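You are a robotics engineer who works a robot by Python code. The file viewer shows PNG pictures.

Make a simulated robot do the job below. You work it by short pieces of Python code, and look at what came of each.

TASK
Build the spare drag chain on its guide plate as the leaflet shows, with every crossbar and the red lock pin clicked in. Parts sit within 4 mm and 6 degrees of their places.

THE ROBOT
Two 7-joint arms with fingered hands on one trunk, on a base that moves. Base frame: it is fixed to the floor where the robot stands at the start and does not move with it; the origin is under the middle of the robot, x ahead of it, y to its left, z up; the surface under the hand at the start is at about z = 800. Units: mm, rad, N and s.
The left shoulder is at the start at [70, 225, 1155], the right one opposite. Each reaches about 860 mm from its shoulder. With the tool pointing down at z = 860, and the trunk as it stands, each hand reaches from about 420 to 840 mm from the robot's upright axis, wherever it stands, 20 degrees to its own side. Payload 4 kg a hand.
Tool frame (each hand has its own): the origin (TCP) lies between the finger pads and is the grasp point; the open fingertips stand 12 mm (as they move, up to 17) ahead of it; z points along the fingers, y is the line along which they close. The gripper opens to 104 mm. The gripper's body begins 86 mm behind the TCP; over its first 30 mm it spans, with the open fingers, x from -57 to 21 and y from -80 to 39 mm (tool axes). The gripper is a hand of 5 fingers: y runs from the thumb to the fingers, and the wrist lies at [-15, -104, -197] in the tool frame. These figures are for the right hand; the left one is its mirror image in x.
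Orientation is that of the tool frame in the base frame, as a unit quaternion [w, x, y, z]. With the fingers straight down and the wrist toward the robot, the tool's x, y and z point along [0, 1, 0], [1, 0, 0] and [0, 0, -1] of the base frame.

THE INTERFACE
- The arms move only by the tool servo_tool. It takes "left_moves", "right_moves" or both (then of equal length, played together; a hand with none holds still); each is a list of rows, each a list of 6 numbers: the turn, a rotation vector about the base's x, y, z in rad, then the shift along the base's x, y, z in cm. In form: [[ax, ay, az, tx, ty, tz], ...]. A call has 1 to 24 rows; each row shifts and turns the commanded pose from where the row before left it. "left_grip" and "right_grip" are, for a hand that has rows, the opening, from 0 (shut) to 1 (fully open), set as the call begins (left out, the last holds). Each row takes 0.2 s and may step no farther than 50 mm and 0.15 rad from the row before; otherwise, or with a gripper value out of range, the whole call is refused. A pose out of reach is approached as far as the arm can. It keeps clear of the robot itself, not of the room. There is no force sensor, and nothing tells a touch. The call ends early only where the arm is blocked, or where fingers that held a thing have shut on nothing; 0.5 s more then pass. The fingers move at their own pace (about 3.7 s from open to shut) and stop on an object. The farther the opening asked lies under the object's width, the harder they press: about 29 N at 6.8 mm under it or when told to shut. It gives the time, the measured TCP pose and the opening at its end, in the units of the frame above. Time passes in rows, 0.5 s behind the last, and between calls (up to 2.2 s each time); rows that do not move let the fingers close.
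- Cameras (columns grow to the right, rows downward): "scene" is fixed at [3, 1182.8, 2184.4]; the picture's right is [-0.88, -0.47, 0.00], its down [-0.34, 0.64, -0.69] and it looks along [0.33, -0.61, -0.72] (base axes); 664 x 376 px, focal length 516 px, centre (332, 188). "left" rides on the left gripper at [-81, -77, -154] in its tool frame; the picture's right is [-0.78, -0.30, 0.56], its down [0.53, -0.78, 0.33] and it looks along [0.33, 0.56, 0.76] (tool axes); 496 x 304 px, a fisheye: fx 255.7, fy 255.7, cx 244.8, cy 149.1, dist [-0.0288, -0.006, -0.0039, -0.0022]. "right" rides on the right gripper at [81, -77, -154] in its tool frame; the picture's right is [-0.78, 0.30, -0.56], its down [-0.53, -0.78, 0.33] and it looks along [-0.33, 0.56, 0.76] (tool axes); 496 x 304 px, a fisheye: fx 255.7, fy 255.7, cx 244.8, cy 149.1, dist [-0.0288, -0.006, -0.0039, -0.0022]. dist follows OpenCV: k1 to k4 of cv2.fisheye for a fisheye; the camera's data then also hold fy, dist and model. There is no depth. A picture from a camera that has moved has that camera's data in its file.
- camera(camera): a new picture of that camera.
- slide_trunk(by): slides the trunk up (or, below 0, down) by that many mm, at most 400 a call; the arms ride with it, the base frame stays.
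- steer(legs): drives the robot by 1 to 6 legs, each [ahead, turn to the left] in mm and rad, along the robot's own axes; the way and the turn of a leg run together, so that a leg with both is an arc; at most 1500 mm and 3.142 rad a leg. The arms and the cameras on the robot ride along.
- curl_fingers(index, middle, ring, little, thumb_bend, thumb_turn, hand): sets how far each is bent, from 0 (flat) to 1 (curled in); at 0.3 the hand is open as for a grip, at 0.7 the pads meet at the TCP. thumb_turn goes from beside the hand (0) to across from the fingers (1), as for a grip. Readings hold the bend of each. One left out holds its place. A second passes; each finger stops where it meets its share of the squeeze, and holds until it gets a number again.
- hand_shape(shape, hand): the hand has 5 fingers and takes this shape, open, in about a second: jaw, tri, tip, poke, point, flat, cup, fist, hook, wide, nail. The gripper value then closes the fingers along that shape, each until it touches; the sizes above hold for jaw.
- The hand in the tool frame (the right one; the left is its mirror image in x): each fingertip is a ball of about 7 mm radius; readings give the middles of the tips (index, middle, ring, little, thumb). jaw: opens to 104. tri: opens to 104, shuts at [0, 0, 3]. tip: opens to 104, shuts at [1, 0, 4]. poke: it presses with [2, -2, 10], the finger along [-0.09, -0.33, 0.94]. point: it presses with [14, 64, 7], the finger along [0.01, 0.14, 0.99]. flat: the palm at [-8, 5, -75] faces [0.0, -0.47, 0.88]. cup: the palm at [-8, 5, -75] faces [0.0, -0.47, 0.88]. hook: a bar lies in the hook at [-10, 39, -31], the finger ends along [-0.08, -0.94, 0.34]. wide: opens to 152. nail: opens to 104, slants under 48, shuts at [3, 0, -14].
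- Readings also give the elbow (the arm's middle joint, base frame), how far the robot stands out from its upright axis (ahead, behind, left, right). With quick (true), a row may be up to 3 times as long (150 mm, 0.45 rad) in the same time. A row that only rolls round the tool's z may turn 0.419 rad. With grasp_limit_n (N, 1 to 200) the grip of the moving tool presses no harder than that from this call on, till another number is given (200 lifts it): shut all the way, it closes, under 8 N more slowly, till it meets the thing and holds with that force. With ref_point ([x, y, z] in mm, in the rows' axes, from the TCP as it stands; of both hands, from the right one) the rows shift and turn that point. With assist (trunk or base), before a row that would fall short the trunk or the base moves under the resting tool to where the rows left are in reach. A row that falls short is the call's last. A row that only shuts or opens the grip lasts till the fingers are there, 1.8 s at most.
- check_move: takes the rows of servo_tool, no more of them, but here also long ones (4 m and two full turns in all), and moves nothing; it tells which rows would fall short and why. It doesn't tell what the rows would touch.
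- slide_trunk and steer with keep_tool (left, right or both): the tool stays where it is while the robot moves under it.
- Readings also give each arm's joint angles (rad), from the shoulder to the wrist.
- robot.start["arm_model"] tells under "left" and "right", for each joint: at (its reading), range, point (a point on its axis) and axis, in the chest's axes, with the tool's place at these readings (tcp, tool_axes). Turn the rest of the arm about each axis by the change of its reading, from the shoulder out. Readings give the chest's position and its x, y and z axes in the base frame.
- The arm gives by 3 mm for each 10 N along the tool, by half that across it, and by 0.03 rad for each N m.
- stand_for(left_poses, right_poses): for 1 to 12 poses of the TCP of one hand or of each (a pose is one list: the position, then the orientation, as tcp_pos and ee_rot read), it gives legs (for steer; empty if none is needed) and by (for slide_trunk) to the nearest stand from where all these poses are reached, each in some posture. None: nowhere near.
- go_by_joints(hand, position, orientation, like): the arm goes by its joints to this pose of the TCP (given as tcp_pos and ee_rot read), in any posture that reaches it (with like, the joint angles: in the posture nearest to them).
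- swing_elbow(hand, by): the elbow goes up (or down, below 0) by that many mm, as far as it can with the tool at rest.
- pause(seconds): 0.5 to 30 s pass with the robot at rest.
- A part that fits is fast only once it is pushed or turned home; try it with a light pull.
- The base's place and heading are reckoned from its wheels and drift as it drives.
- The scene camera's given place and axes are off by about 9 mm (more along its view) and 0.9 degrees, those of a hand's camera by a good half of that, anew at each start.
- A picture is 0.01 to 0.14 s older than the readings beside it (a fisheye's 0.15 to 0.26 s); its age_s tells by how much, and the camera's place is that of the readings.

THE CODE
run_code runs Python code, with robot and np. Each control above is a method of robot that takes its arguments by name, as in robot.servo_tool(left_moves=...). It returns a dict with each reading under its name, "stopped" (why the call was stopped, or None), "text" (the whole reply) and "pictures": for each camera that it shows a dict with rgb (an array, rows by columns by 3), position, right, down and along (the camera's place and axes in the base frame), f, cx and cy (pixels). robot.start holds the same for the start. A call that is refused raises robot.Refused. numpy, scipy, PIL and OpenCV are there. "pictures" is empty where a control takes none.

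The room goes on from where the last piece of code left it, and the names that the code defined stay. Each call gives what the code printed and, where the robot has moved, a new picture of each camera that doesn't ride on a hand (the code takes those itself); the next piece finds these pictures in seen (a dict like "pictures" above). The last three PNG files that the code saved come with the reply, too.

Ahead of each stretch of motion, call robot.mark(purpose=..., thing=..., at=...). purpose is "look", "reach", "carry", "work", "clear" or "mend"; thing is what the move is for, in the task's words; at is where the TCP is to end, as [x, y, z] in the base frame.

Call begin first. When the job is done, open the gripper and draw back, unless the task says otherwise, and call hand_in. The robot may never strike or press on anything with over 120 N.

Request:
begin()

```text
The code runs in /workdir/runs/start0.
time: 0.0
left_tcp_pos: [455.1, 408.0, 1056.3]
left_ee_rot: [0.0, 0.708, 0.707, -0.001]
left_opening: 103.6
left_shape: jaw
left_bend: [0.3, 0.3, 0.3, 0.3, 0.3, 0.97]
left_fingertips: [[-6.0, 57.4, 3.2], [10.9, 58.9, 3.9], [27.9, 59.2, 0.2], [43.5, 57.1, -18.7], [-0.3, -59.6, 2.4]]
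left_joint angles: [0.374, 1.318, 0.134, 2.087, 1.286, -1.566, 0.466]
left_elbow: [115.4, 543.0, 1087.1]
right_tcp_pos: [530.6, -78.0, 1071.6]
right_ee_rot: [0.001, 0.707, 0.708, 0.0]
right_opening: 103.6
right_shape: jaw
right_bend: [0.3, 0.3, 0.3, 0.3, 0.3, 0.97]
right_fingertips: [[5.1, 58.0, 3.0], [-11.2, 59.8, 3.6], [-28.1, 59.0, 0.1], [-43.6, 57.3, -19.6], [0.2, -59.2, 1.5]]
right_joint angles: [1.569, 0.538, -1.201, 1.932, -2.086, 1.754, -1.901]
right_elbow: [363.2, -377.1, 1159.9]
trunk travel left (down, up): [-650.0, 290.0]
robot x, y, heading: [-0.7, -2.3, -0.0]
stands out: [608.0, 270.0, 619.0, 450.0]
chest position: [0.6, 1.1, 1155.2]
chest axes: [[1.0, 0.0, -0.0002], [0.0, 1.0, -0.0001], [0.0002, 0.0001, 1.0]]
at 0 s; pictures: scene
```

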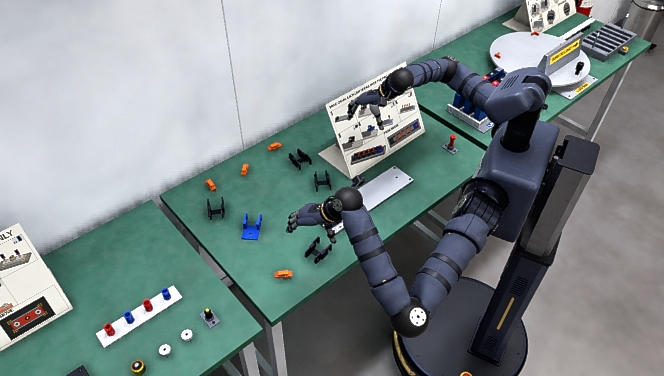

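```python
from PIL import Image
import json
print(robot.start.keys())
print(robot.start['arm_model'])
def cam(c, name=None, scale=2):
    r = robot.camera(camera=c)
    p = r['pictures'][c]
    im = Image.fromarray(p['rgb'])
    im.resize((im.width*scale, im.height*scale), Image.LANCZOS).save((name or c)+'.png')
    return p
S0=cam('scene',scale=3); L0=cam('left',scale=3); R0=cam('right',scale=3)
for p in (S0,L0,R0):
    print({k:v for k,v in p.items() if k!='rgb'})
```

```text
dict_keys(['stopped', 'text', 'time', 'left_tcp_pos', 'left_ee_rot', 'left_opening', 'left_shape', 'left_bend', 'left_fingertips', 'left_joint angles', 'left_elbow', 'right_tcp_pos', 'right_ee_rot', 'right_opening', 'right_shape', 'right_bend', 'right_fingertips', 'right_joint angles', 'right_elbow', 'trunk travel left (down, up)', 'robot x, y, heading', 'stands out', 'chest position', 'chest axes', 'pictures', 'arm_model'])
{'left': {'at': [0.3728, 1.31703, 0.13369, 2.08829, 1.28613, -1.56643, 0.4667], 'range': [[-1.15192, 2.96706], [-0.40143, 2.56563], [-2.56563, 2.56563], [0.03491, 2.51327], [-2.86234, 2.86234], [-2.00713, 2.00713], [-3.00197, 3.00197]], 'point': [[69.8, 154.8, 0.1], [69.8, 224.8, 0.1], [78.9, 320.7, -23.0], [117.5, 545.0, -67.4], [198.8, 517.5, -13.7], [349.7, 422.7, 98.8], [382.8, 422.7, 54.9]], 'axis': [[0.0, -1.0, -0.0001], [0.9312, 0.0, 0.3644], [-0.0915, -0.968, 0.2336], [0.4737, -0.2487, -0.8448], [-0.716, 0.4498, -0.5339], [-0.3591, -0.8931, -0.2709], [-0.6018, -0.0002, 0.7987]], 'slides': [False, False, False, False, False, False, False], 'tcp': [454.2, 407.7, -98.4], 'tool_axes': [[-0.0002, 1.0, 0.0001], [1.0, 0.0002, 0.0], [0.0, 0.0001, -1.0]]}, 'right': {'at': [1.56888, 0.53791, -1.20096, 1.93156, -2.08637, 1.75475, -1.90101], 'range': [[-1.15192, 2.96706], [-0.40143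, 2.56563], [-2.56563, 2.56563], [0.03491, 2.51327], [-2.86234, 2.86234], [-2.00713, 2.00713], [-3.00197, 3.00197]], 'point': [[69.8, -155.2, 0.1], [69.8, -225.2, 0.0], [154.8, -275.9, -0.1], [362.8, -378.2, 6.8], [396.5, -289.9, 42.8], [427.0, -93.9, 114.1], [460.1, -93.9, 70.2]], 'axis': [[0.0, -1.0, -0.0001], [-0.0017, 0.0001, -1.0], [0.8588, -0.5124, -0.0015], [-0.1836, -0.3105, 0.9327], [0.1444, 0.93, 0.3381], [-0.7554, 0.3243, -0.5694], [0.6019, 0.0002, -0.7986]], 'slides': [False, False, False, False, False, False, False], 'tcp': [531.5, -78.8, -83.2], 'tool_axes': [[-0.0001, 1.0, 0.0001], [1.0, 0.0001, 0.0001], [0.0001, 0.0001, -1.0]]}}
{'position': array([   3. , 1182.8, 2184.4]), 'right': array([-0.882 , -0.4712,  0.    ]), 'down': array([-0.3394,  0.6353, -0.6936]), 'along': array([ 0.3269, -0.6118, -0.7203]), 'f': 516.5, 'cx': 332.0, 'cy': 188.0, 'age_s': 0.024}
{'position': array([ 377.3,  326.2, 1210.6]), 'right': array([-0.2963, -0.7759, -0.5569]), 'down': array([-0.7764,  0.5353, -0.3328]), 'along': array([ 0.5563,  0.3337, -0.761 ]), 'f': 255.7, 'cx': 244.8, 'cy': 149.1, 'fy': 255.7, 'dist': array([-0.0288, -0.006 , -0.0039, -0.0022]), 'model': 'fisheye', 'age_s': 0.21}
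{'position': array([ 455.6,    2.6, 1225.7]), 'right': array([ 0.2968, -0.7764,  0.556 ]), 'down': array([-0.7772, -0.5347, -0.3318]), 'along': array([ 0.555 , -0.3336, -0.7621]), 'f': 255.7, 'cx': 244.8, 'cy': 149.1, 'fy': 255.7, 'dist': array([-0.0288, -0.006 , -0.0039, -0.0022]), 'model': 'fisheye', 'age_s': 0.184}
at 0 s; pictures: scene.png, left.png, right.png
```

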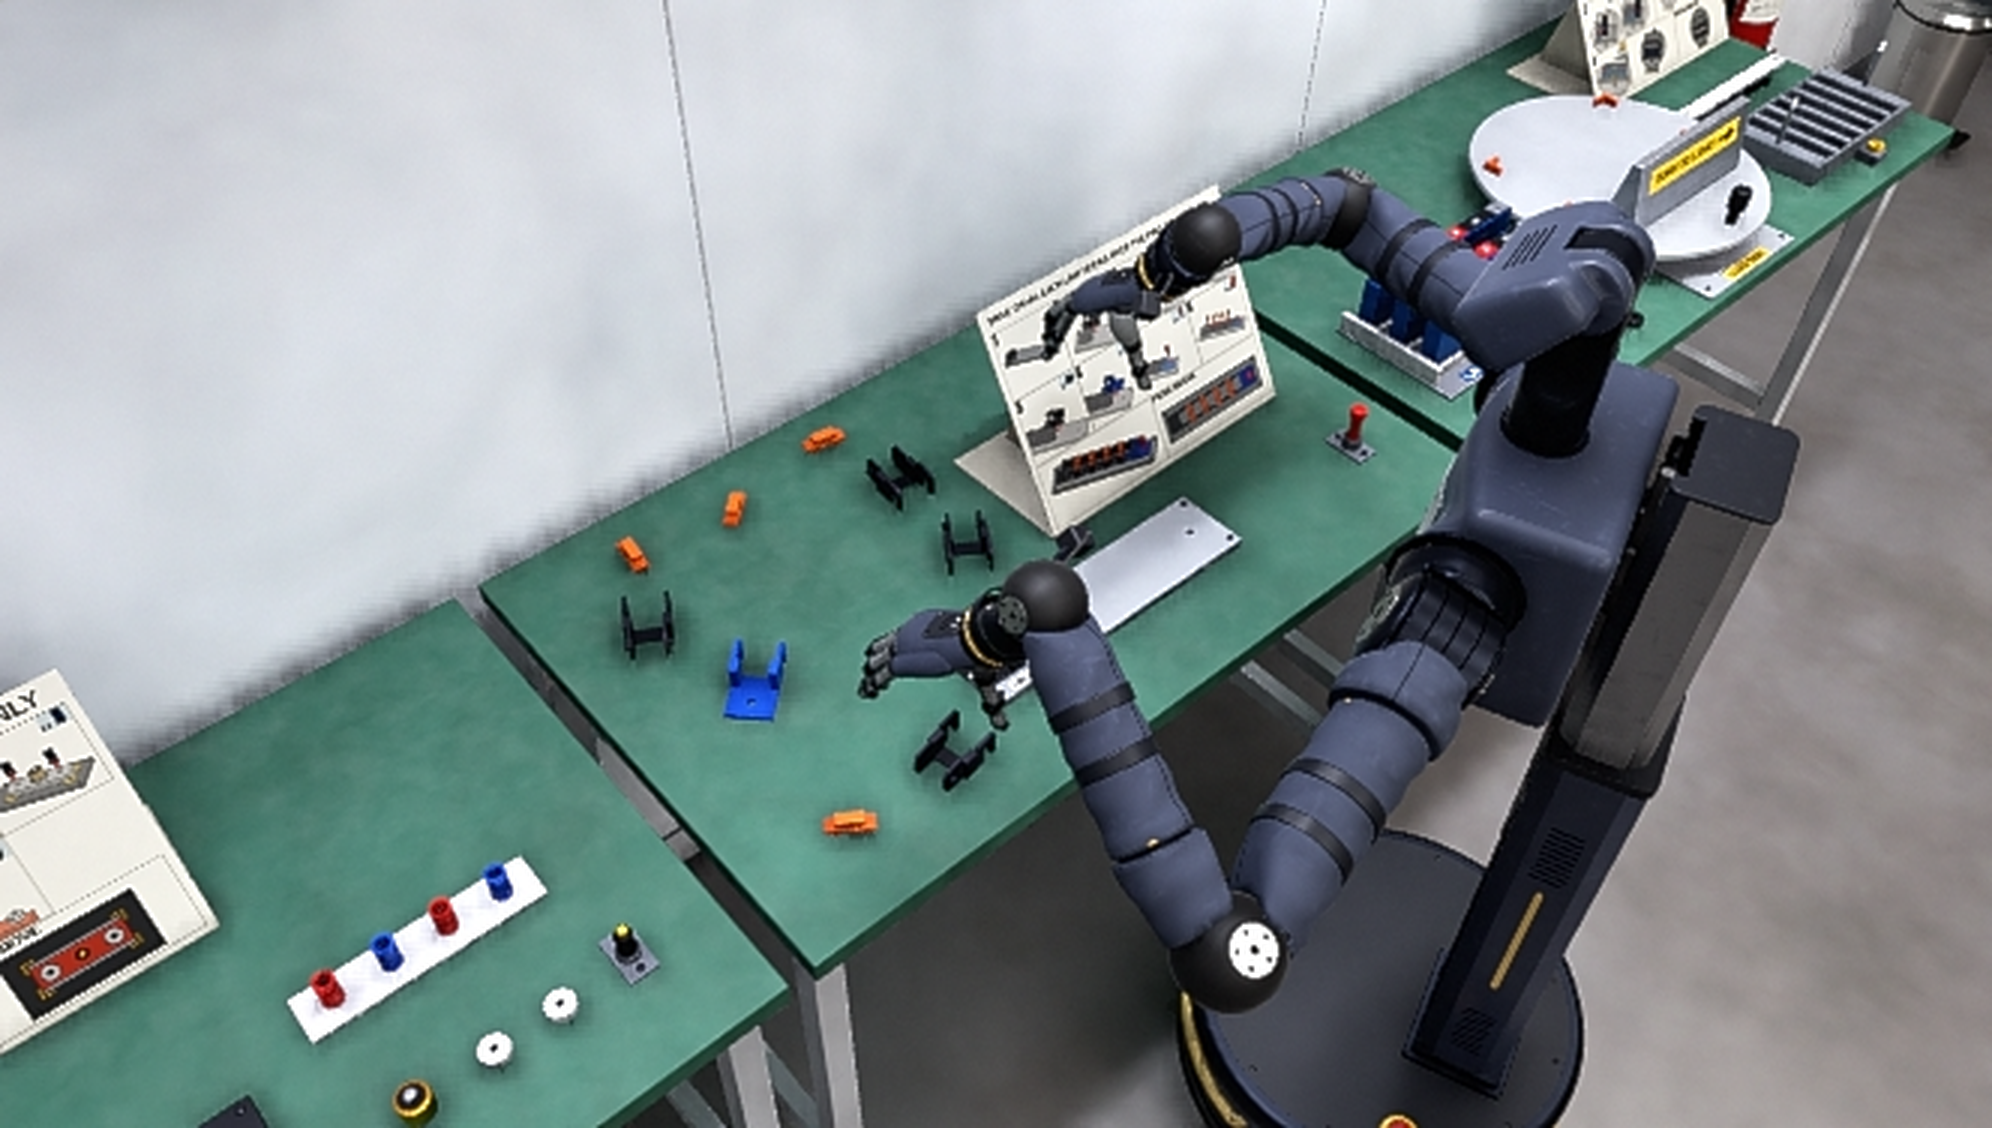

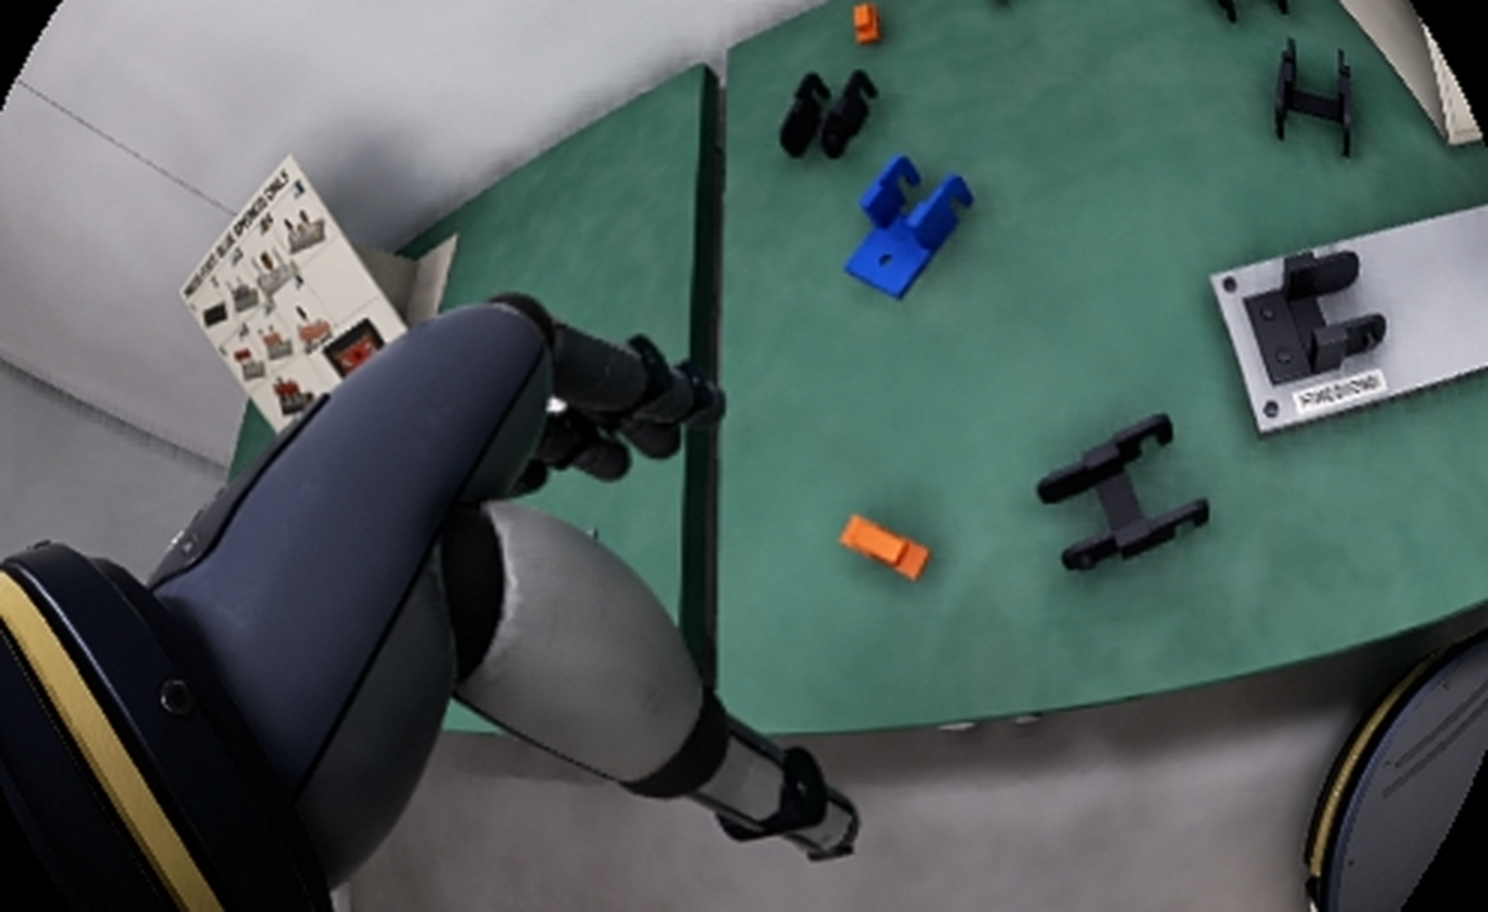

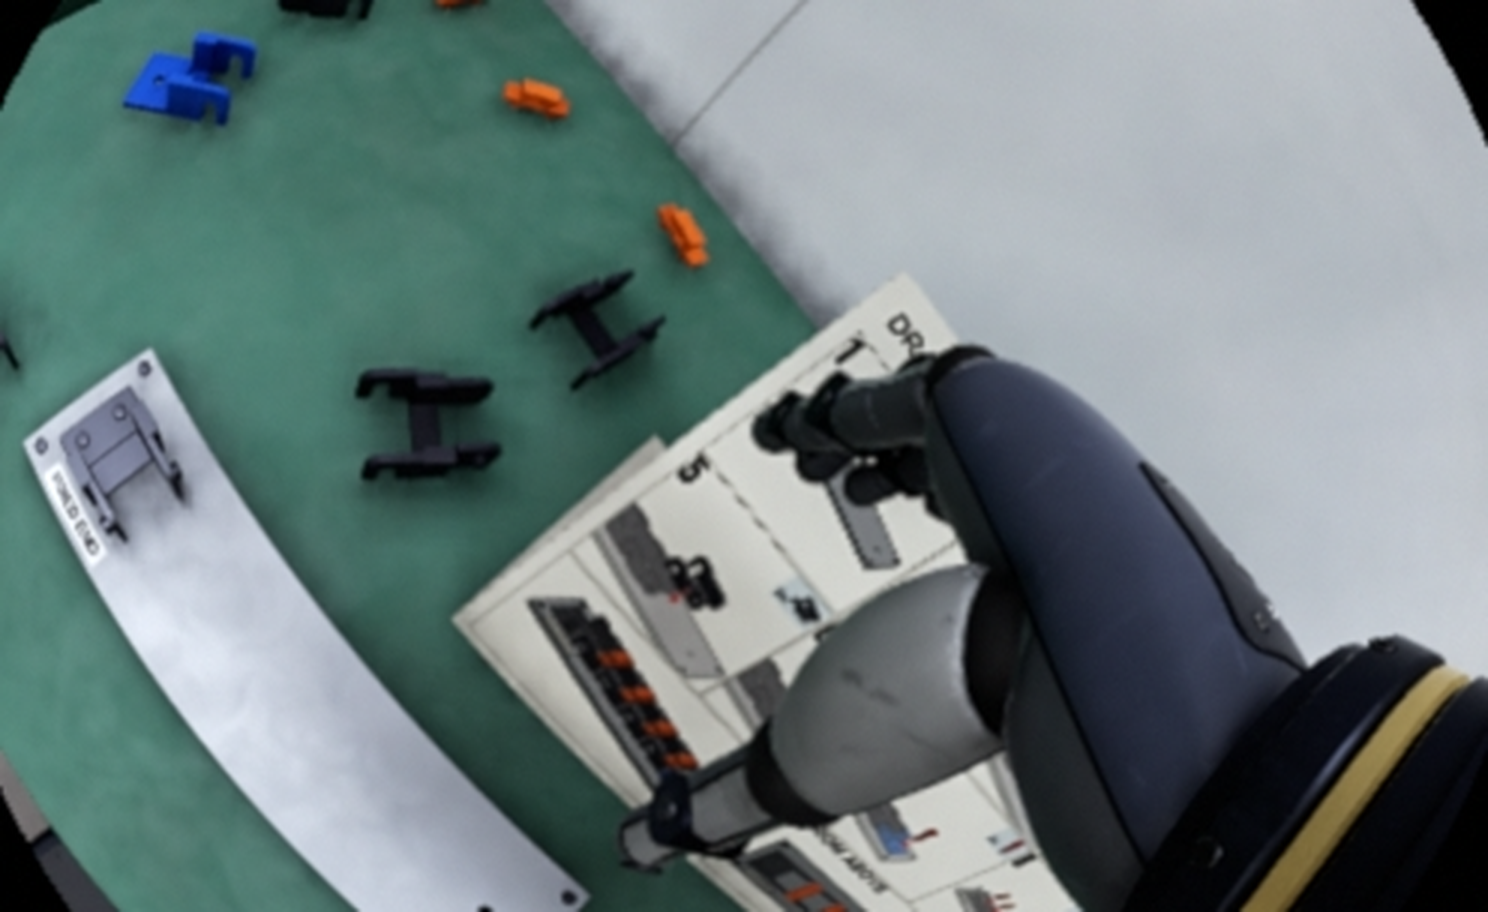

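```python
import cv2
from scipy.spatial.transform import Rotation as Rot
np.set_printoptions(precision=3, suppress=True, linewidth=150)
def ray(p,u,v):
    if 'dist' in p:
        x=(u-p['cx'])/p['f']; y=(v-p['cy'])/p['fy']
        td=np.hypot(x,y); k=p['dist']; t=td
        for _ in range(20):
            t=t-(t*(1+k[0]*t**2+k[1]*t**4+k[2]*t**6+k[3]*t**8)-td)/(1+3*k[0]*t**2+5*k[1]*t**4+7*k[2]*t**6+9*k[3]*t**8)
        d=np.array([np.sin(t)*x/td,np.sin(t)*y/td,np.cos(t)])
    else:
        d=np.array([(u-p['cx'])/p['f'],(v-p['cy'])/p['f'],1.]); d/=np.linalg.norm(d)
    return d[0]*p['right']+d[1]*p['down']+d[2]*p['along']
def hit(p,u,v,z=800):
    d=ray(p,u,v); return p['position']+d*(z-p['position'][2])/d[2]
def proj(p,X):
    X=np.asarray(X,float)-p['position']
    x=X@p['right'];y=X@p['down'];z=X@p['along']
    if 'dist' in p:
        r=np.hypot(x,y)+1e-12;t=np.arctan2(r,z);k=p['dist']
        td=t*(1+k[0]*t**2+k[1]*t**4+k[2]*t**6+k[3]*t**8)
        return np.stack([p['cx']+p['f']*td*x/r,p['cy']+p['fy']*td*y/r],-1)
    return np.stack([p['cx']+p['f']*x/z,p['cy']+p['f']*y/z],-1)
def tri(*obs):
    A=np.zeros((3,3));b=np.zeros(3)
    for p,u,v in obs:
        d=ray(p,u,v);M=np.eye(3)-np.outer(d,d);A+=M;b+=M@p['position']
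    X=np.linalg.solve(A,b)
    return X,[float(np.linalg.norm(np.cross(X-p['position'],ray(p,u,v)))) for p,u,v in obs]
def h3(p,u,v,z=800,s=3): return hit(p,(u+.5)/s-.5,(v+.5)/s-.5,z)
for n,(u,v) in dict(leafBL=(1055,533),leafBR=(1277,395),leafback=(955,462),plateFR=(1183,497),plateNR=(1241,540),pin=(1350,445),l1=(955,755),l2=(967,545),l3=(900,480),l4=(648,630),blue=(755,690),o1=(850,824),o2=(632,555),o3=(735,510),o4=(824,440),tabNL=(817,968),tabFL=(482,588),tabNR=(1455,452)).items():
    print(n,h3(S0,u,v))
print('L')
for n,(u,v) in dict(plFL=(1211,276),plNL=(1260,433),l1=(1122,500),o1=(885,548),blue=(900,240),l2=(1312,105)).items(): print(n,h3(L0,u,v))
print('R')
for n,(u,v) in dict(plFL=(151,349),plNL=(24,441),plFR=(590,896),l2=(425,425),l3=(595,330),leafBL=(453,621)).items(): print(n,h3(R0,u,v))
print(tri((S0,978/3,318/3),(R0,905/3,272/3)))
```

```text
leafBL [593.047 -77.239 800.   ]
leafBR [ 443.023 -464.735  800.   ]
leafback [ 769.679 -133.969  800.   ]
plateFR [ 476.441 -214.406  800.   ]
plateNR [ 380.747 -176.495  800.   ]
pin [ 319.204 -412.946  800.   ]
l1 [534.499 286.979 800.   ]
l2 [680.961  -6.068 800.   ]
l3 [816.151 -69.504 800.   ]
l4 [947.587 297.881 800.   ]
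blue [782.845 314.341 800.   ]
o1 [588.793 419.762 800.   ]
o2 [1041.274  206.317  800.   ]
o3 [974.28   78.997 800.   ]
o4 [946.473 -89.27  800.   ]
tabNL [527.262 580.541 800.   ]
tabFL [1168.375  338.134  800.   ]
tabNR [ 191.007 -465.551  800.   ]
L
plFL [583.508 179.635 800.   ]
plNL [487.987 216.152 800.   ]
l1 [502.04  304.042 800.   ]
o1 [554.083 438.397 800.   ]
blue [745.801 330.099 800.   ]
l2 [640.09   20.497 800.   ]
R
plFL [587.858 181.449 800.   ]
plNL [493.948 218.609 800.   ]
plFR [ 440.366 -198.945  800.   ]
l2 [649.898  10.409 800.   ]
l3 [780.945 -51.935 800.   ]
leafBL [555.69  -59.889 800.   ]
(array([ 729.265, -130.526, 1043.695]), [5.9832017803591295, 5.983410786039895])
at 0 s; pictures: none, as the robot has not moved
```

```python
def q2R(q): return Rot.from_quat([q[1],q[2],q[3],q[0]]).as_matrix()
def R2q(R):
    q=Rot.from_matrix(R).as_quat(); return [float(q[3]),float(q[0]),float(q[1]),float(q[2])]
def Rz(d): return Rot.from_euler('z',d,degrees=True).as_matrix()
def Ry(d): return Rot.from_euler('y',d,degrees=True).as_matrix()
def Rx(d): return Rot.from_euler('x',d,degrees=True).as_matrix()
DOWN=np.array([[0,1,0],[1,0,0],[0,0,-1.]]).T
st=robot.start
CAM={}
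for h,p in (('left',L0),('right',R0)):
    R=q2R(st[h+'_ee_rot']);t=np.array(st[h+'_tcp_pos'])
    CAM[h]=dict(pos=R.T@(p['position']-t),ax=R.T@np.stack([p['right'],p['down'],p['along']],1))
    print(h,CAM[h])
def vcam(h,t,R):
    A=R@CAM[h]['ax'];p=dict(L0);p.update(position=np.array(t)+R@CAM[h]['pos'],right=A[:,0],down=A[:,1],along=A[:,2]);return p
nrm=np.array([np.cos(np.radians(21.2)),-np.sin(np.radians(21.2)),0]);lat=np.array([-nrm[1],nrm[0],0]);up=np.array([0,0,1.])
BL=np.array([556,-60,800.])
d=ray(R0,905/3,272/3); s=((BL-R0['position'])@lat)/(d@lat); TL=R0['position']+s*d; print('TL',TL, np.linalg.norm(TL-BL))
for s in range(260,360,10):
    X=R0['position']+s*d; print(s,X,(X-BL)@nrm,(X-BL)@lat,np.linalg.norm(X-BL),proj(S0,X+[37,-17,0])*3)
```

```text
left {'pos': array([ -82.128,  -77.902, -154.074]), 'ax': array([[-0.776,  0.535,  0.336],
       [-0.294, -0.777,  0.557],
       [ 0.558,  0.333,  0.76 ]])}
right {'pos': array([  80.488,  -74.668, -154.32 ]), 'ax': array([[-0.778, -0.533, -0.333],
       [ 0.296, -0.778,  0.553],
       [-0.554,  0.331,  0.763]])}
TL [ 718.864 -123.171 1044.908] 300.82416034695933
260 [ 655.036  -92.678 1088.741] 104.15029328696272 5.347590388045916 306.99718230563553 [997.104 310.766]
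270 [ 662.706  -96.342 1083.473] 112.62695871066033 4.704945282976546 305.0641430013576 [992.794 310.867]
280 [ 670.377 -100.007 1078.206] 121.10362413435804 4.062300177907225 303.44855044177626 [988.525 310.968]
290 [ 678.047 -103.671 1072.938] 129.58028955805577 3.4196550728378847 302.15549672939414 [984.295 311.067]
300 [ 685.718 -107.336 1067.67 ] 138.05695498175336 2.777009967768522 301.18913602729447 [980.105 311.165]
310 [ 693.389 -111.    1062.403] 146.53362040545096 2.1343648626991594 300.5526195800969 [975.953 311.263]
320 [ 701.059 -114.665 1057.135] 155.01028582914867 1.4917197576298318 300.24804517358365 [971.84  311.359]
330 [ 708.73  -118.329 1051.867] 163.4869512528463 0.8490746525604559 300.27642288925614 [967.764 311.455]
340 [ 716.4   -121.994 1046.6  ] 171.96361667654392 0.20642954749109302 300.63765844332596 [963.725 311.55 ]
350 [ 724.071 -125.658 1041.332] 180.4402821002416 -0.43621555757823427 301.3305547466334 [959.724 311.644]
at 0 s; pictures: none, as the robot has not moved
```

```python
TL=BL+nrm*142+up*265; W=420
leaf=np.array([BL+(TL-BL)*a-lat*W*b for a in np.linspace(0,1,7) for b in np.linspace(0,1,9)])
ln=np.cross(TL-BL,lat); ln/=np.linalg.norm(ln); 
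if ln[2]<0: ln=-ln
print(ln)
maskR=np.zeros((304,496),np.uint8)
poly=np.array([(745,410),(830,368),(980,340),(1150,430),(1300,640),(1400,630),(1488,670),(1488,912),(1070,912),(990,760),(760,850),(620,875),(610,810),(740,740),(810,630),(950,560),(800,490)])/3
cv2.fillPoly(maskR,[poly.astype(np.int32)],1)
yy,xx=np.mgrid[:304,:496]; maskR[np.hypot(xx-244.8,yy-149.1)>268]=1
free=np.pad(1-maskR,200); 
sd=cv2.distanceTransform(free.astype(np.uint8),cv2.DIST_L2,5)-cv2.distanceTransform((1-free).astype(np.uint8),cv2.DIST_L2,5)
from scipy.ndimage import map_coordinates
from scipy.optimize import minimize
t0=np.array(st['right_tcp_pos']);Rr0=q2R(st['right_ee_rot'])
def cost(x,verb=False):
    t=t0+x[:3]*100;R=Rot.from_rotvec(x[3:]).as_matrix()@Rr0
    p=vcam('right',t,R);uv=proj(p,leaf)
    s=map_coordinates(sd,[uv[:,1]+200,uv[:,0]+200],order=1,mode='nearest')
    g=uv.reshape(7,9,2)
    res=min(np.linalg.norm(np.diff(g,axis=0),axis=2).mean()/50,np.linalg.norm(np.diff(g,axis=1),axis=2).mean()/52.5)
    clear=min((t+R@np.array(q)-BL)@ln for q in ([0,70,10],[-50,70,10],[0,-68,10]))
    c=np.sum(np.minimum(s-2,0)**2)*0.002-10*res+0.3*np.sum(x[3:]**2)+0.02*np.sum(x[:3]**2)+0.01*min(clear-70,0)**2
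    if verb: print(t,x[3:],'res',res,'mins',s.min(),(s<0).sum(),'clear',clear,'cam',p['position'],'wrist',t+R@[-15,-104,-197])
    return c
rng=np.random.default_rng(0);out=[]
for i in range(12):
    x0=np.r_[-1,-1.5,0,0,-0.3,-0.5]+rng.normal(size=6)*0.3
    r=minimize(cost,x0,method='Powell');out.append((r.fun,r.x))
out.sort(key=lambda a:a[0])
for f,x in out[:6]: print(f,end=' ');cost(x,True)
```

```text
[-0.822  0.319  0.472]
-6.4861027933420745 [ 486.31  -209.172 1084.832] [-1.006 -0.386  0.24 ] res 0.7012550103380312 mins -5.235164 2 clear 98.96408632361761 cam [ 351.795  -76.294 1074.002] wrist [ 309.059 -103.514 1170.089]
-6.209277158981751 [ 436.301 -215.831 1074.253] [-0.893 -0.482  0.036] res 0.6594075279866191 mins -0.020064514 1 clear 136.53573446658154 cam [ 318.47   -67.817 1065.549] wrist [ 258.485 -103.299 1148.871]
-5.7783538472144915 [ 347.633 -307.916  985.705] [ 0.207 -0.497 -0.777] res 0.6332139417663205 mins -3.2505648 2 clear 132.6609293648517 cam [ 274.921 -197.655 1121.439] wrist [ 176.715 -243.499 1114.109]
-5.762822334944296 [ 399.147 -318.018 1104.447] [-0.222 -0.476 -0.135] res 0.6075853976335283 mins -2.4880962 2 clear 141.44824464597136 cam [ 280.073 -196.867 1188.186] wrist [ 218.326 -276.539 1228.678]
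-5.758810252536246 [ 372.759 -292.456 1038.384] [ 0.08  -0.384 -0.796] res 0.6241129709206111 mins -4.6302795 1 clear 139.2877290390059 cam [ 323.749 -171.476 1175.606] wrist [ 224.528 -214.451 1186.007]
-5.750524256560336 [ 399.897 -276.811 1110.489] [-0.338 -0.472 -0.155] res 0.599180392482753 mins 0.3529951 0 clear 160.71679816649103 cam [ 287.361 -142.018 1181.445] wrist [ 222.425 -213.964 1230.505]
at 0 s; pictures: none, as the robot has not moved
```

```python
import pickle
CMD={h:[np.array(st[h+'_tcp_pos'],float),q2R(st[h+'_ee_rot'])] for h in ('left','right')}
LAST=dict(st)
def upd(r):
    LAST.update({k:v for k,v in r.items() if k!='pictures'}); return r
def pose(h): return np.array(LAST[h+'_tcp_pos'],float),q2R(LAST[h+'_ee_rot'])
def rows_to(h,wps,step=40,ang=0.13,frm=None,n=None):
    t,R=frm or CMD[h];rows=[]
    for w in wps:
        t1=np.array(w[0],float);R1=w[1] if w[1] is not None else R
        s=w[2] if len(w)>2 else step
        rv=Rot.from_matrix(R1@R.T).as_rotvec()
        k=n or max(1,int(np.ceil(max(np.linalg.norm(t1-t)/s,np.linalg.norm(rv)/ang)-1e-6)))
        rows+=[[float(x) for x in np.r_[rv/k,(t1-t)/k/10]]]*k
        t,R=t1,R1
    return rows,(t,R)
def report(h):
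    t,R=pose(h)
    print(h,'t',LAST['time'],'pos',t,'err',t-CMD[h][0],'rot err deg',np.degrees(Rot.from_matrix(R@CMD[h][1].T).as_rotvec()),'open',LAST[h+'_opening'],'stopped',LAST['stopped'])
def go(h,wps,step=40,ang=0.13,grip=None,**kw):
    rows,end=rows_to(h,wps,step,ang)
    for i in range(0,len(rows),24):
        a={h+'_moves':rows[i:i+24]}
        if grip is not None and i==0:a[h+'_grip']=grip
        r=upd(robot.servo_tool(**a,**kw))
        if r['stopped']:
            print(r['text']);break
    CMD[h]=list(end);report(h)
    if r['stopped']: CMD[h]=list(pose(h))
    return r
def chk(h,wps,frm=None):
    rows,end=rows_to(h,wps,150,0.5,frm)
    r=robot.check_move(**{h+'_moves':rows});print(r['text']);return r
PICS={'S0':S0,'L0':L0,'R0':R0}
def snap(c,name,n=4,scale=3,show=True):
    ps=[robot.camera(camera=c) for _ in range(n)]
    p=dict(ps[-1]['pictures'][c]);p['rgb']=np.mean([q['pictures'][c]['rgb'] for q in ps],0).astype(np.float32)
    if c!='scene':
        p['tcp']=pose(c);p['tips']=np.array(LAST[c+'_fingertips']);p['hand']=c
    PICS[name]=p
    if show:
        im=Image.fromarray(p['rgb'].round().astype(np.uint8));im.resize((im.width*scale,im.height*scale),Image.LANCZOS).save(name+'.png')
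    return p
Rl=Rot.from_rotvec([-0.25,-0.476,-0.14]).as_matrix()@Rr0
r=chk('right',[([400,-305,1105],Rl)])
```

```text
right hand would fall short: row 2 (row 2: joint 4 at its end (1 is at the shoulder); short by 88.0 mm and 0.175 rad; the last pose is in reach with the trunk moved by -150.0 mm; with assist the robot looks for a place from which the rows are in reach)
right fingertips at the last pose, as now bent (base frame): [[455.0, -305.0, 1129.0], [453.0, -322.0, 1132.0], [448.0, -337.0, 1139.0], [435.0, -346.0, 1157.0], [350.0, -302.0, 1076.0]]
at 0 s; pictures: scene
```

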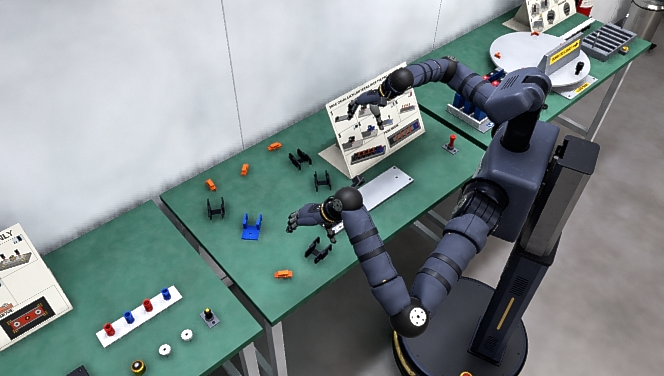

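```python
from scipy.optimize import least_squares
AM=robot.start['arm_model']
def rod(a,t):
    K=np.array([[0,-a[2],a[1]],[a[2],0,-a[0]],[-a[1],a[0],0]]);return np.eye(3)+np.sin(t)*K+(1-np.cos(t))*K@K
AMn={h:{k:np.array(v,float) for k,v in AM[h].items()} for h in AM}
def fk(h,q,pts=False):
    m=AMn[h];R=np.eye(3);t=np.zeros(3);P=[]
    for i in range(7):
        a=m['axis'][i]/np.linalg.norm(m['axis'][i]);p=m['point'][i]
        P.append(R@p+t)
        Ri=rod(a,q[i]-m['at'][i]);t=t+R@(p-Ri@p);R=R@Ri
    o=(R@m['tcp']+t,R@m['tool_axes'].T)
    return o+(np.array(P),) if pts else o
def chest():
    return np.array(LAST['chest position'],float),np.array(LAST['chest axes'],float).T
def ik(h,t,R,q0=None,ch=None,mg=0.05):
    c,C=ch or chest();tl=C.T@(np.array(t)-c);Rl=C.T@R;m=AMn[h]
    lo=m['range'][:,0]+mg;hi=m['range'][:,1]-mg
    q0=np.clip(np.array(LAST[h+'_joint angles'] if q0 is None else q0),lo+1e-3,hi-1e-3)
    def f(q):
        a,b=fk(h,q);return np.r_[a-tl,200*Rot.from_matrix(b@Rl.T).as_rotvec(),0.3*(q-q0)]
    r=least_squares(f,q0,bounds=(lo,hi),max_nfev=60)
    return r.x,float(np.linalg.norm(r.fun[:6]))
print(ik('right',[400,-305,1105],Rl))
for f,x in out[:8]:
    t=t0+x[:3]*100;R=Rot.from_rotvec(x[3:]).as_matrix()@Rr0
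    print(t,x[3:],ik('right',t,R)); chk('right',[(t,R)])
```

```text
(array([ 1.146,  1.14 , -0.479,  2.463, -2.154,  1.957, -2.242]), 57.067190440919326)
[ 486.31  -209.172 1084.832] [-1.006 -0.386  0.24 ] (array([ 2.045,  0.597, -1.976,  2.409, -2.491,  1.957, -2.127]), 0.0009190552635890269)
every row is in reach
right fingertips at the last pose, as now bent (base frame): [[541.0, -188.0, 1090.0], [543.0, -197.0, 1105.0], [541.0, -202.0, 1121.0], [532.0, -196.0, 1143.0], [435.0, -233.0, 1072.0]]
[ 436.301 -215.831 1074.253] [-0.893 -0.482  0.036] (array([ 2.304,  0.309, -2.241,  2.463, -2.172,  1.957, -1.482]), 19.55700943286909)
right hand would fall short: row 3 (row 3: joint 4, 6 at its end (1 is at the shoulder); short by 13.0 mm and 0.07 rad; the last pose is in reach with the trunk moved by -100.0 mm; with assist the robot looks for a place from which the rows are in reach)
right fingertips at the last pose, as now bent (base frame): [[491.0, -202.0, 1091.0], [490.0, -213.0, 1104.0], [485.0, -221.0, 1119.0], [473.0, -217.0, 1139.0], [386.0, -231.0, 1051.0]]
[ 347.633 -307.916  985.705] [ 0.207 -0.497 -0.777] (array([ 1.807,  1.098, -1.79 ,  2.463, -2.182,  1.957, -0.892]), 110.15773167440749)
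right hand would fall short: row 2, 3 (row 2: joint 4 at its end (1 is at the shoulder); short by 58.0 mm and 0.175 rad; the last pose is in reach with the trunk moved by 200.0 mm; with assist the robot looks for a place from which the rows are in reach)
right fingertips at the last pose, as now bent (base frame): [[389.0, -346.0, 1006.0], [380.0, -358.0, 1000.0], [367.0, -370.0, 997.0], [347.0, -379.0, 1007.0], [314.0, -266.0, 964.0]]
[ 399.147 -318.018 1104.447] [-0.222 -0.476 -0.135] (array([ 0.874,  1.095, -0.141,  2.463, -2.171,  1.957, -2.379]), 54.66993774792286)
right hand would fall short: row 2 (row 2: joint 4 at its end (1 is at the shoulder); short by 96.0 mm and 0.192 rad; the last pose is in reach with the trunk moved by -150.0 mm; with assist the robot looks for a place from which the rows are in reach)
right fingertips at the last pose, as now bent (base frame): [[454.0, -318.0, 1128.0], [452.0, -335.0, 1131.0], [447.0, -350.0, 1137.0], [434.0, -360.0, 1156.0], [349.0, -315.0, 1075.0]]
[ 372.759 -292.456 1038.384] [ 0.08  -0.384 -0.796] (array([ 2.125,  1.029, -1.858,  2.463, -1.921,  1.957, -0.947]), 65.13568337310691)
right hand would fall short: row 2 (row 2: joint 4 at its end (1 is at the shoulder); short by 102.0 mm and 0.332 rad; the last pose is in reach with the trunk moved by -150.0 mm; with assist the robot looks for a place from which the rows are in reach)
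right fingertips at the last pose, as now bent (base frame): [[416.0, -330.0, 1055.0], [405.0, -343.0, 1051.0], [392.0, -355.0, 1051.0], [374.0, -362.0, 1065.0], [337.0, -251.0, 1019.0]]
[ 399.897 -276.811 1110.489] [-0.338 -0.472 -0.155] (array([ 1.927,  1.061, -1.376,  2.463, -2.07 ,  1.957, -1.899]), 56.33758080353746)
right hand would fall short: row 2 (row 2: joint 4 at its end (1 is at the shoulder); short by 74.0 mm and 0.192 rad; the last pose is in reach with the trunk moved by -150.0 mm; with assist the robot looks for a place from which the rows are in reach)
right fingertips at the last pose, as now bent (base frame): [[454.0, -277.0, 1134.0], [452.0, -293.0, 1138.0], [447.0, -308.0, 1146.0], [433.0, -315.0, 1166.0], [350.0, -274.0, 1081.0]]
[ 391.494 -280.996 1100.254] [-0.313 -0.503 -0.167] (array([ 1.875,  1.083, -1.335,  2.463, -2.075,  1.957, -1.896]), 69.24901612378868)
right hand would fall short: row 2 (row 2: joint 4 at its end (1 is at the shoulder); short by 91.0 mm and 0.227 rad; the last pose is in reach with the trunk moved by -150.0 mm; with assist the robot looks for a place from which the rows are in reach)
right fingertips at the last pose, as now bent (base frame): [[445.0, -282.0, 1125.0], [443.0, -298.0, 1129.0], [437.0, -313.0, 1137.0], [423.0, -320.0, 1156.0], [342.0, -278.0, 1070.0]]
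[ 386.467 -257.175 1088.372] [-0.399 -0.537 -0.166] (array([ 2.254,  0.767, -1.871,  2.463, -2.003,  1.957, -1.515]), 75.31017743989182)
right hand would fall short: row 2 (row 2: joint 4 at its end (1 is at the shoulder); short by 87.0 mm and 0.262 rad; the last pose is in reach with the trunk moved by -200.0 mm; with assist the robot looks for a place from which the rows are in reach)
right fingertips at the last pose, as now bent (base frame): [[440.0, -257.0, 1115.0], [437.0, -273.0, 1120.0], [430.0, -286.0, 1129.0], [416.0, -292.0, 1148.0], [338.0, -256.0, 1056.0]]
at 0 s; pictures: scene
```

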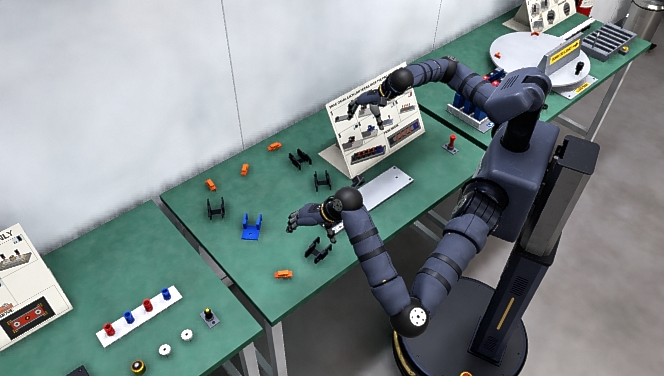

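```python
x=out[0][1];t=t0+x[:3]*100;R=Rot.from_rotvec(x[3:]).as_matrix()@Rr0
robot.mark(purpose='look',thing='leaflet',at=[float(v) for v in t])
r=go('right',[(t,R)])
print(r['text'])
p=snap('right','R1',n=8)
s=snap('scene','S1',n=8)
```

```text
right t 2.3 pos [ 487.5 -210.1 1084.3] err [ 1.19  -0.928 -0.532] rot err deg [ 0.085 -0.145  0.032] open 103.6 stopped None
time: 2.3
left_tcp_pos: [455.3, 408.0, 1056.2]
left_ee_rot: [0.0, 0.708, 0.707, -0.001]
left_opening: 103.6
left_shape: jaw
left_bend: [0.3, 0.3, 0.3, 0.3, 0.3, 0.97]
left_fingertips: [[-6.0, 57.4, 3.2], [10.9, 58.9, 3.9], [27.9, 59.2, 0.2], [43.5, 57.1, -18.7], [-0.3, -59.6, 2.4]]
left_joint angles: [0.375, 1.318, 0.131, 2.087, 1.286, -1.566, 0.466]
left_elbow: [115.4, 543.0, 1087.1]
right_tcp_pos: [487.5, -210.1, 1084.3]
right_ee_rot: [0.469, 0.521, 0.683, -0.207]
right_opening: 103.6
right_shape: jaw
right_bend: [0.3, 0.3, 0.3, 0.3, 0.3, 0.97]
right_fingertips: [[5.1, 58.0, 3.0], [-11.2, 59.8, 3.6], [-28.1, 59.0, 0.1], [-43.6, 57.3, -19.6], [0.2, -59.2, 1.5]]
right_joint angles: [2.234, 0.513, -2.162, 2.407, -2.388, 1.831, -1.974]
right_elbow: [310.5, -374.2, 1327.3]
right joints allow a turn about the tool's z of: [1.396, -0.873]
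trunk travel left (down, up): [-650.0, 290.0]
robot x, y, heading: [-0.7, -2.3, -0.0]
stands out: [552.0, 270.0, 619.0, 448.0]
chest position: [0.6, 1.0, 1154.8]
chest axes: [[1.0, 0.0, -0.0002], [0.0, 1.0, 0.0], [0.0002, 0.0, 1.0]]
at 2 s; pictures: scene, R1.png, S1.png
```

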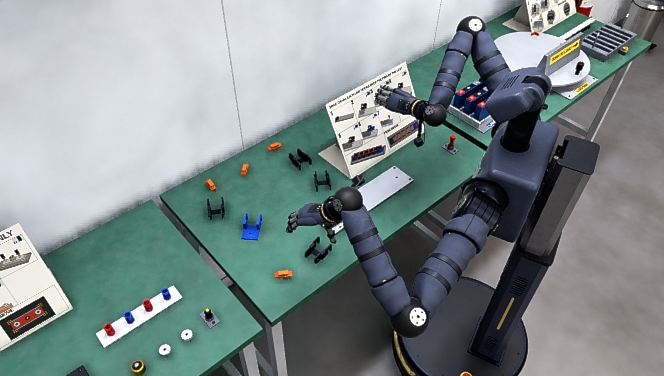

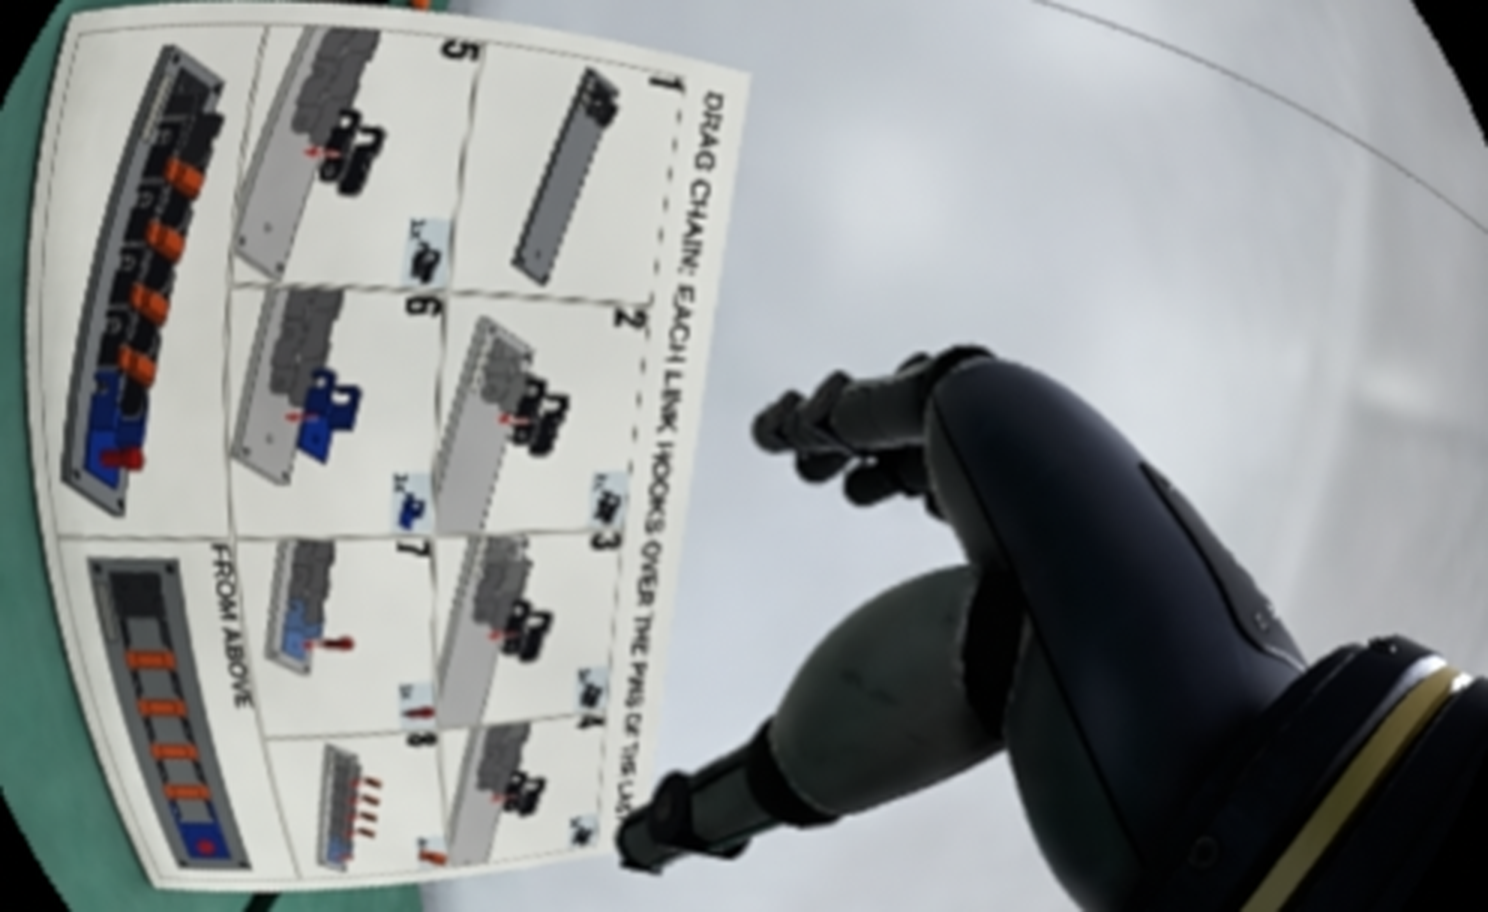

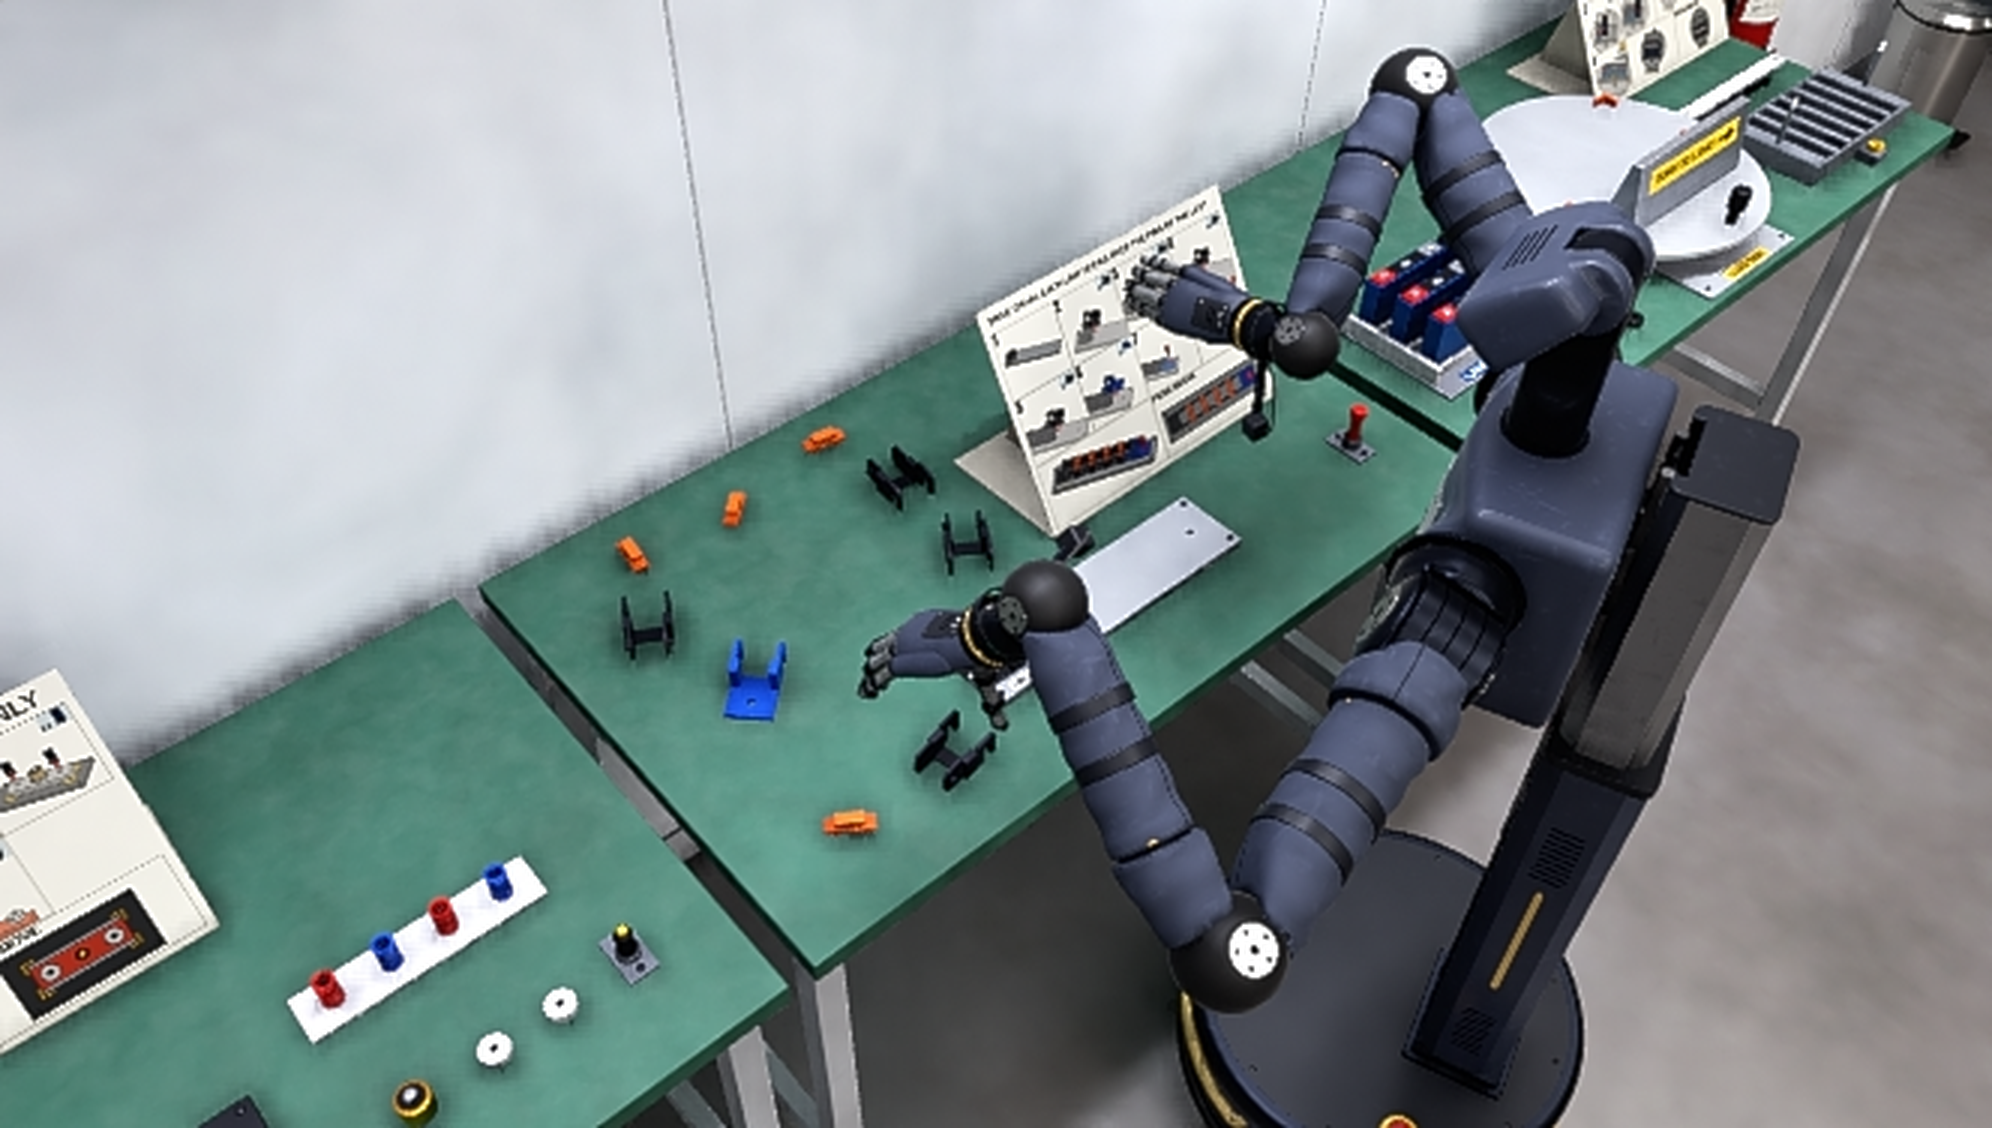

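```python
def plane_img(p,O,U,V,w,h,res=4,gamma=1.0):
    a,b=np.meshgrid((np.arange(int(w*res))+.5)/res,(np.arange(int(h*res))+.5)/res)
    X=np.array(O)+a[...,None]*np.array(U)+b[...,None]*np.array(V)
    uv=proj(p,X).astype(np.float32)
    im=cv2.remap(np.asarray(p['rgb'],np.float32),uv[...,0],uv[...,1],cv2.INTER_CUBIC)
    return (np.clip(im/255,0,1)**gamma*255).astype(np.uint8)
p=snap('right','R1',n=16,show=False)
obs=np.array([(72,14),(751,73),(157,888)])/3-1/3
def f(x):
    B=np.array([x[0],x[1],802]);nn=Rz(x[2])@nrm;ll=Rz(x[2])@lat;vv=nn*np.sin(x[3])+up*np.cos(x[3])
    return np.r_[(proj(p,np.array([B,B+vv*x[4],B-ll*x[5]]))-obs).ravel(),(proj(R0,np.array([B,B+vv*x[4]]))-np.array([(453,621),(905,272)])/3).ravel()]
r=least_squares(f,[556,-60,0,0.5,300,420]);print(r.x,r.fun);x=r.x
B=np.array([x[0],x[1],802]);nn=Rz(x[2])@nrm;ll=Rz(x[2])@lat;vv=nn*np.sin(x[3])+up*np.cos(x[3])
from scipy.ndimage import gaussian_filter
def deconv(im,s=0.9,n=20):
    im=np.asarray(im,np.float32)+5;e=im.copy()
    for i in range(n): e*=gaussian_filter(im/gaussian_filter(e,(s,s,0)),(s,s,0))
    return e-5
pp=dict(p);pp['rgb']=deconv(p['rgb'],0.8,15)
im=plane_img(pp,B+vv*x[4],-ll,-vv,x[5],x[4],4.5,0.65);Image.fromarray(im).save('leaf.png')
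def crop(p,u0,v0,u1,v1,s=10,gamma=0.5,name='crop.png'):
    im=np.clip(np.asarray(p['rgb'],np.float32)[v0:v1,u0:u1]/255,0,1)**gamma*255
    im=cv2.resize(im,None,fx=s,fy=s,interpolation=cv2.INTER_CUBIC).clip(0,255).astype(np.uint8)
    if name: Image.fromarray(im).save(name)
    return im
L1=snap('left','L1',n=16,show=False)
crop(L1,330,70,480,200,10,0.45);
```

```text
[559.88  -63.96    1.986   0.479 297.934 422.062] [-2.65   0.54  -0.554 -2.363 -1.216  0.611  3.018 -1.438  0.783 -0.558]
at 2 s; pictures: leaf.png, crop.png
```

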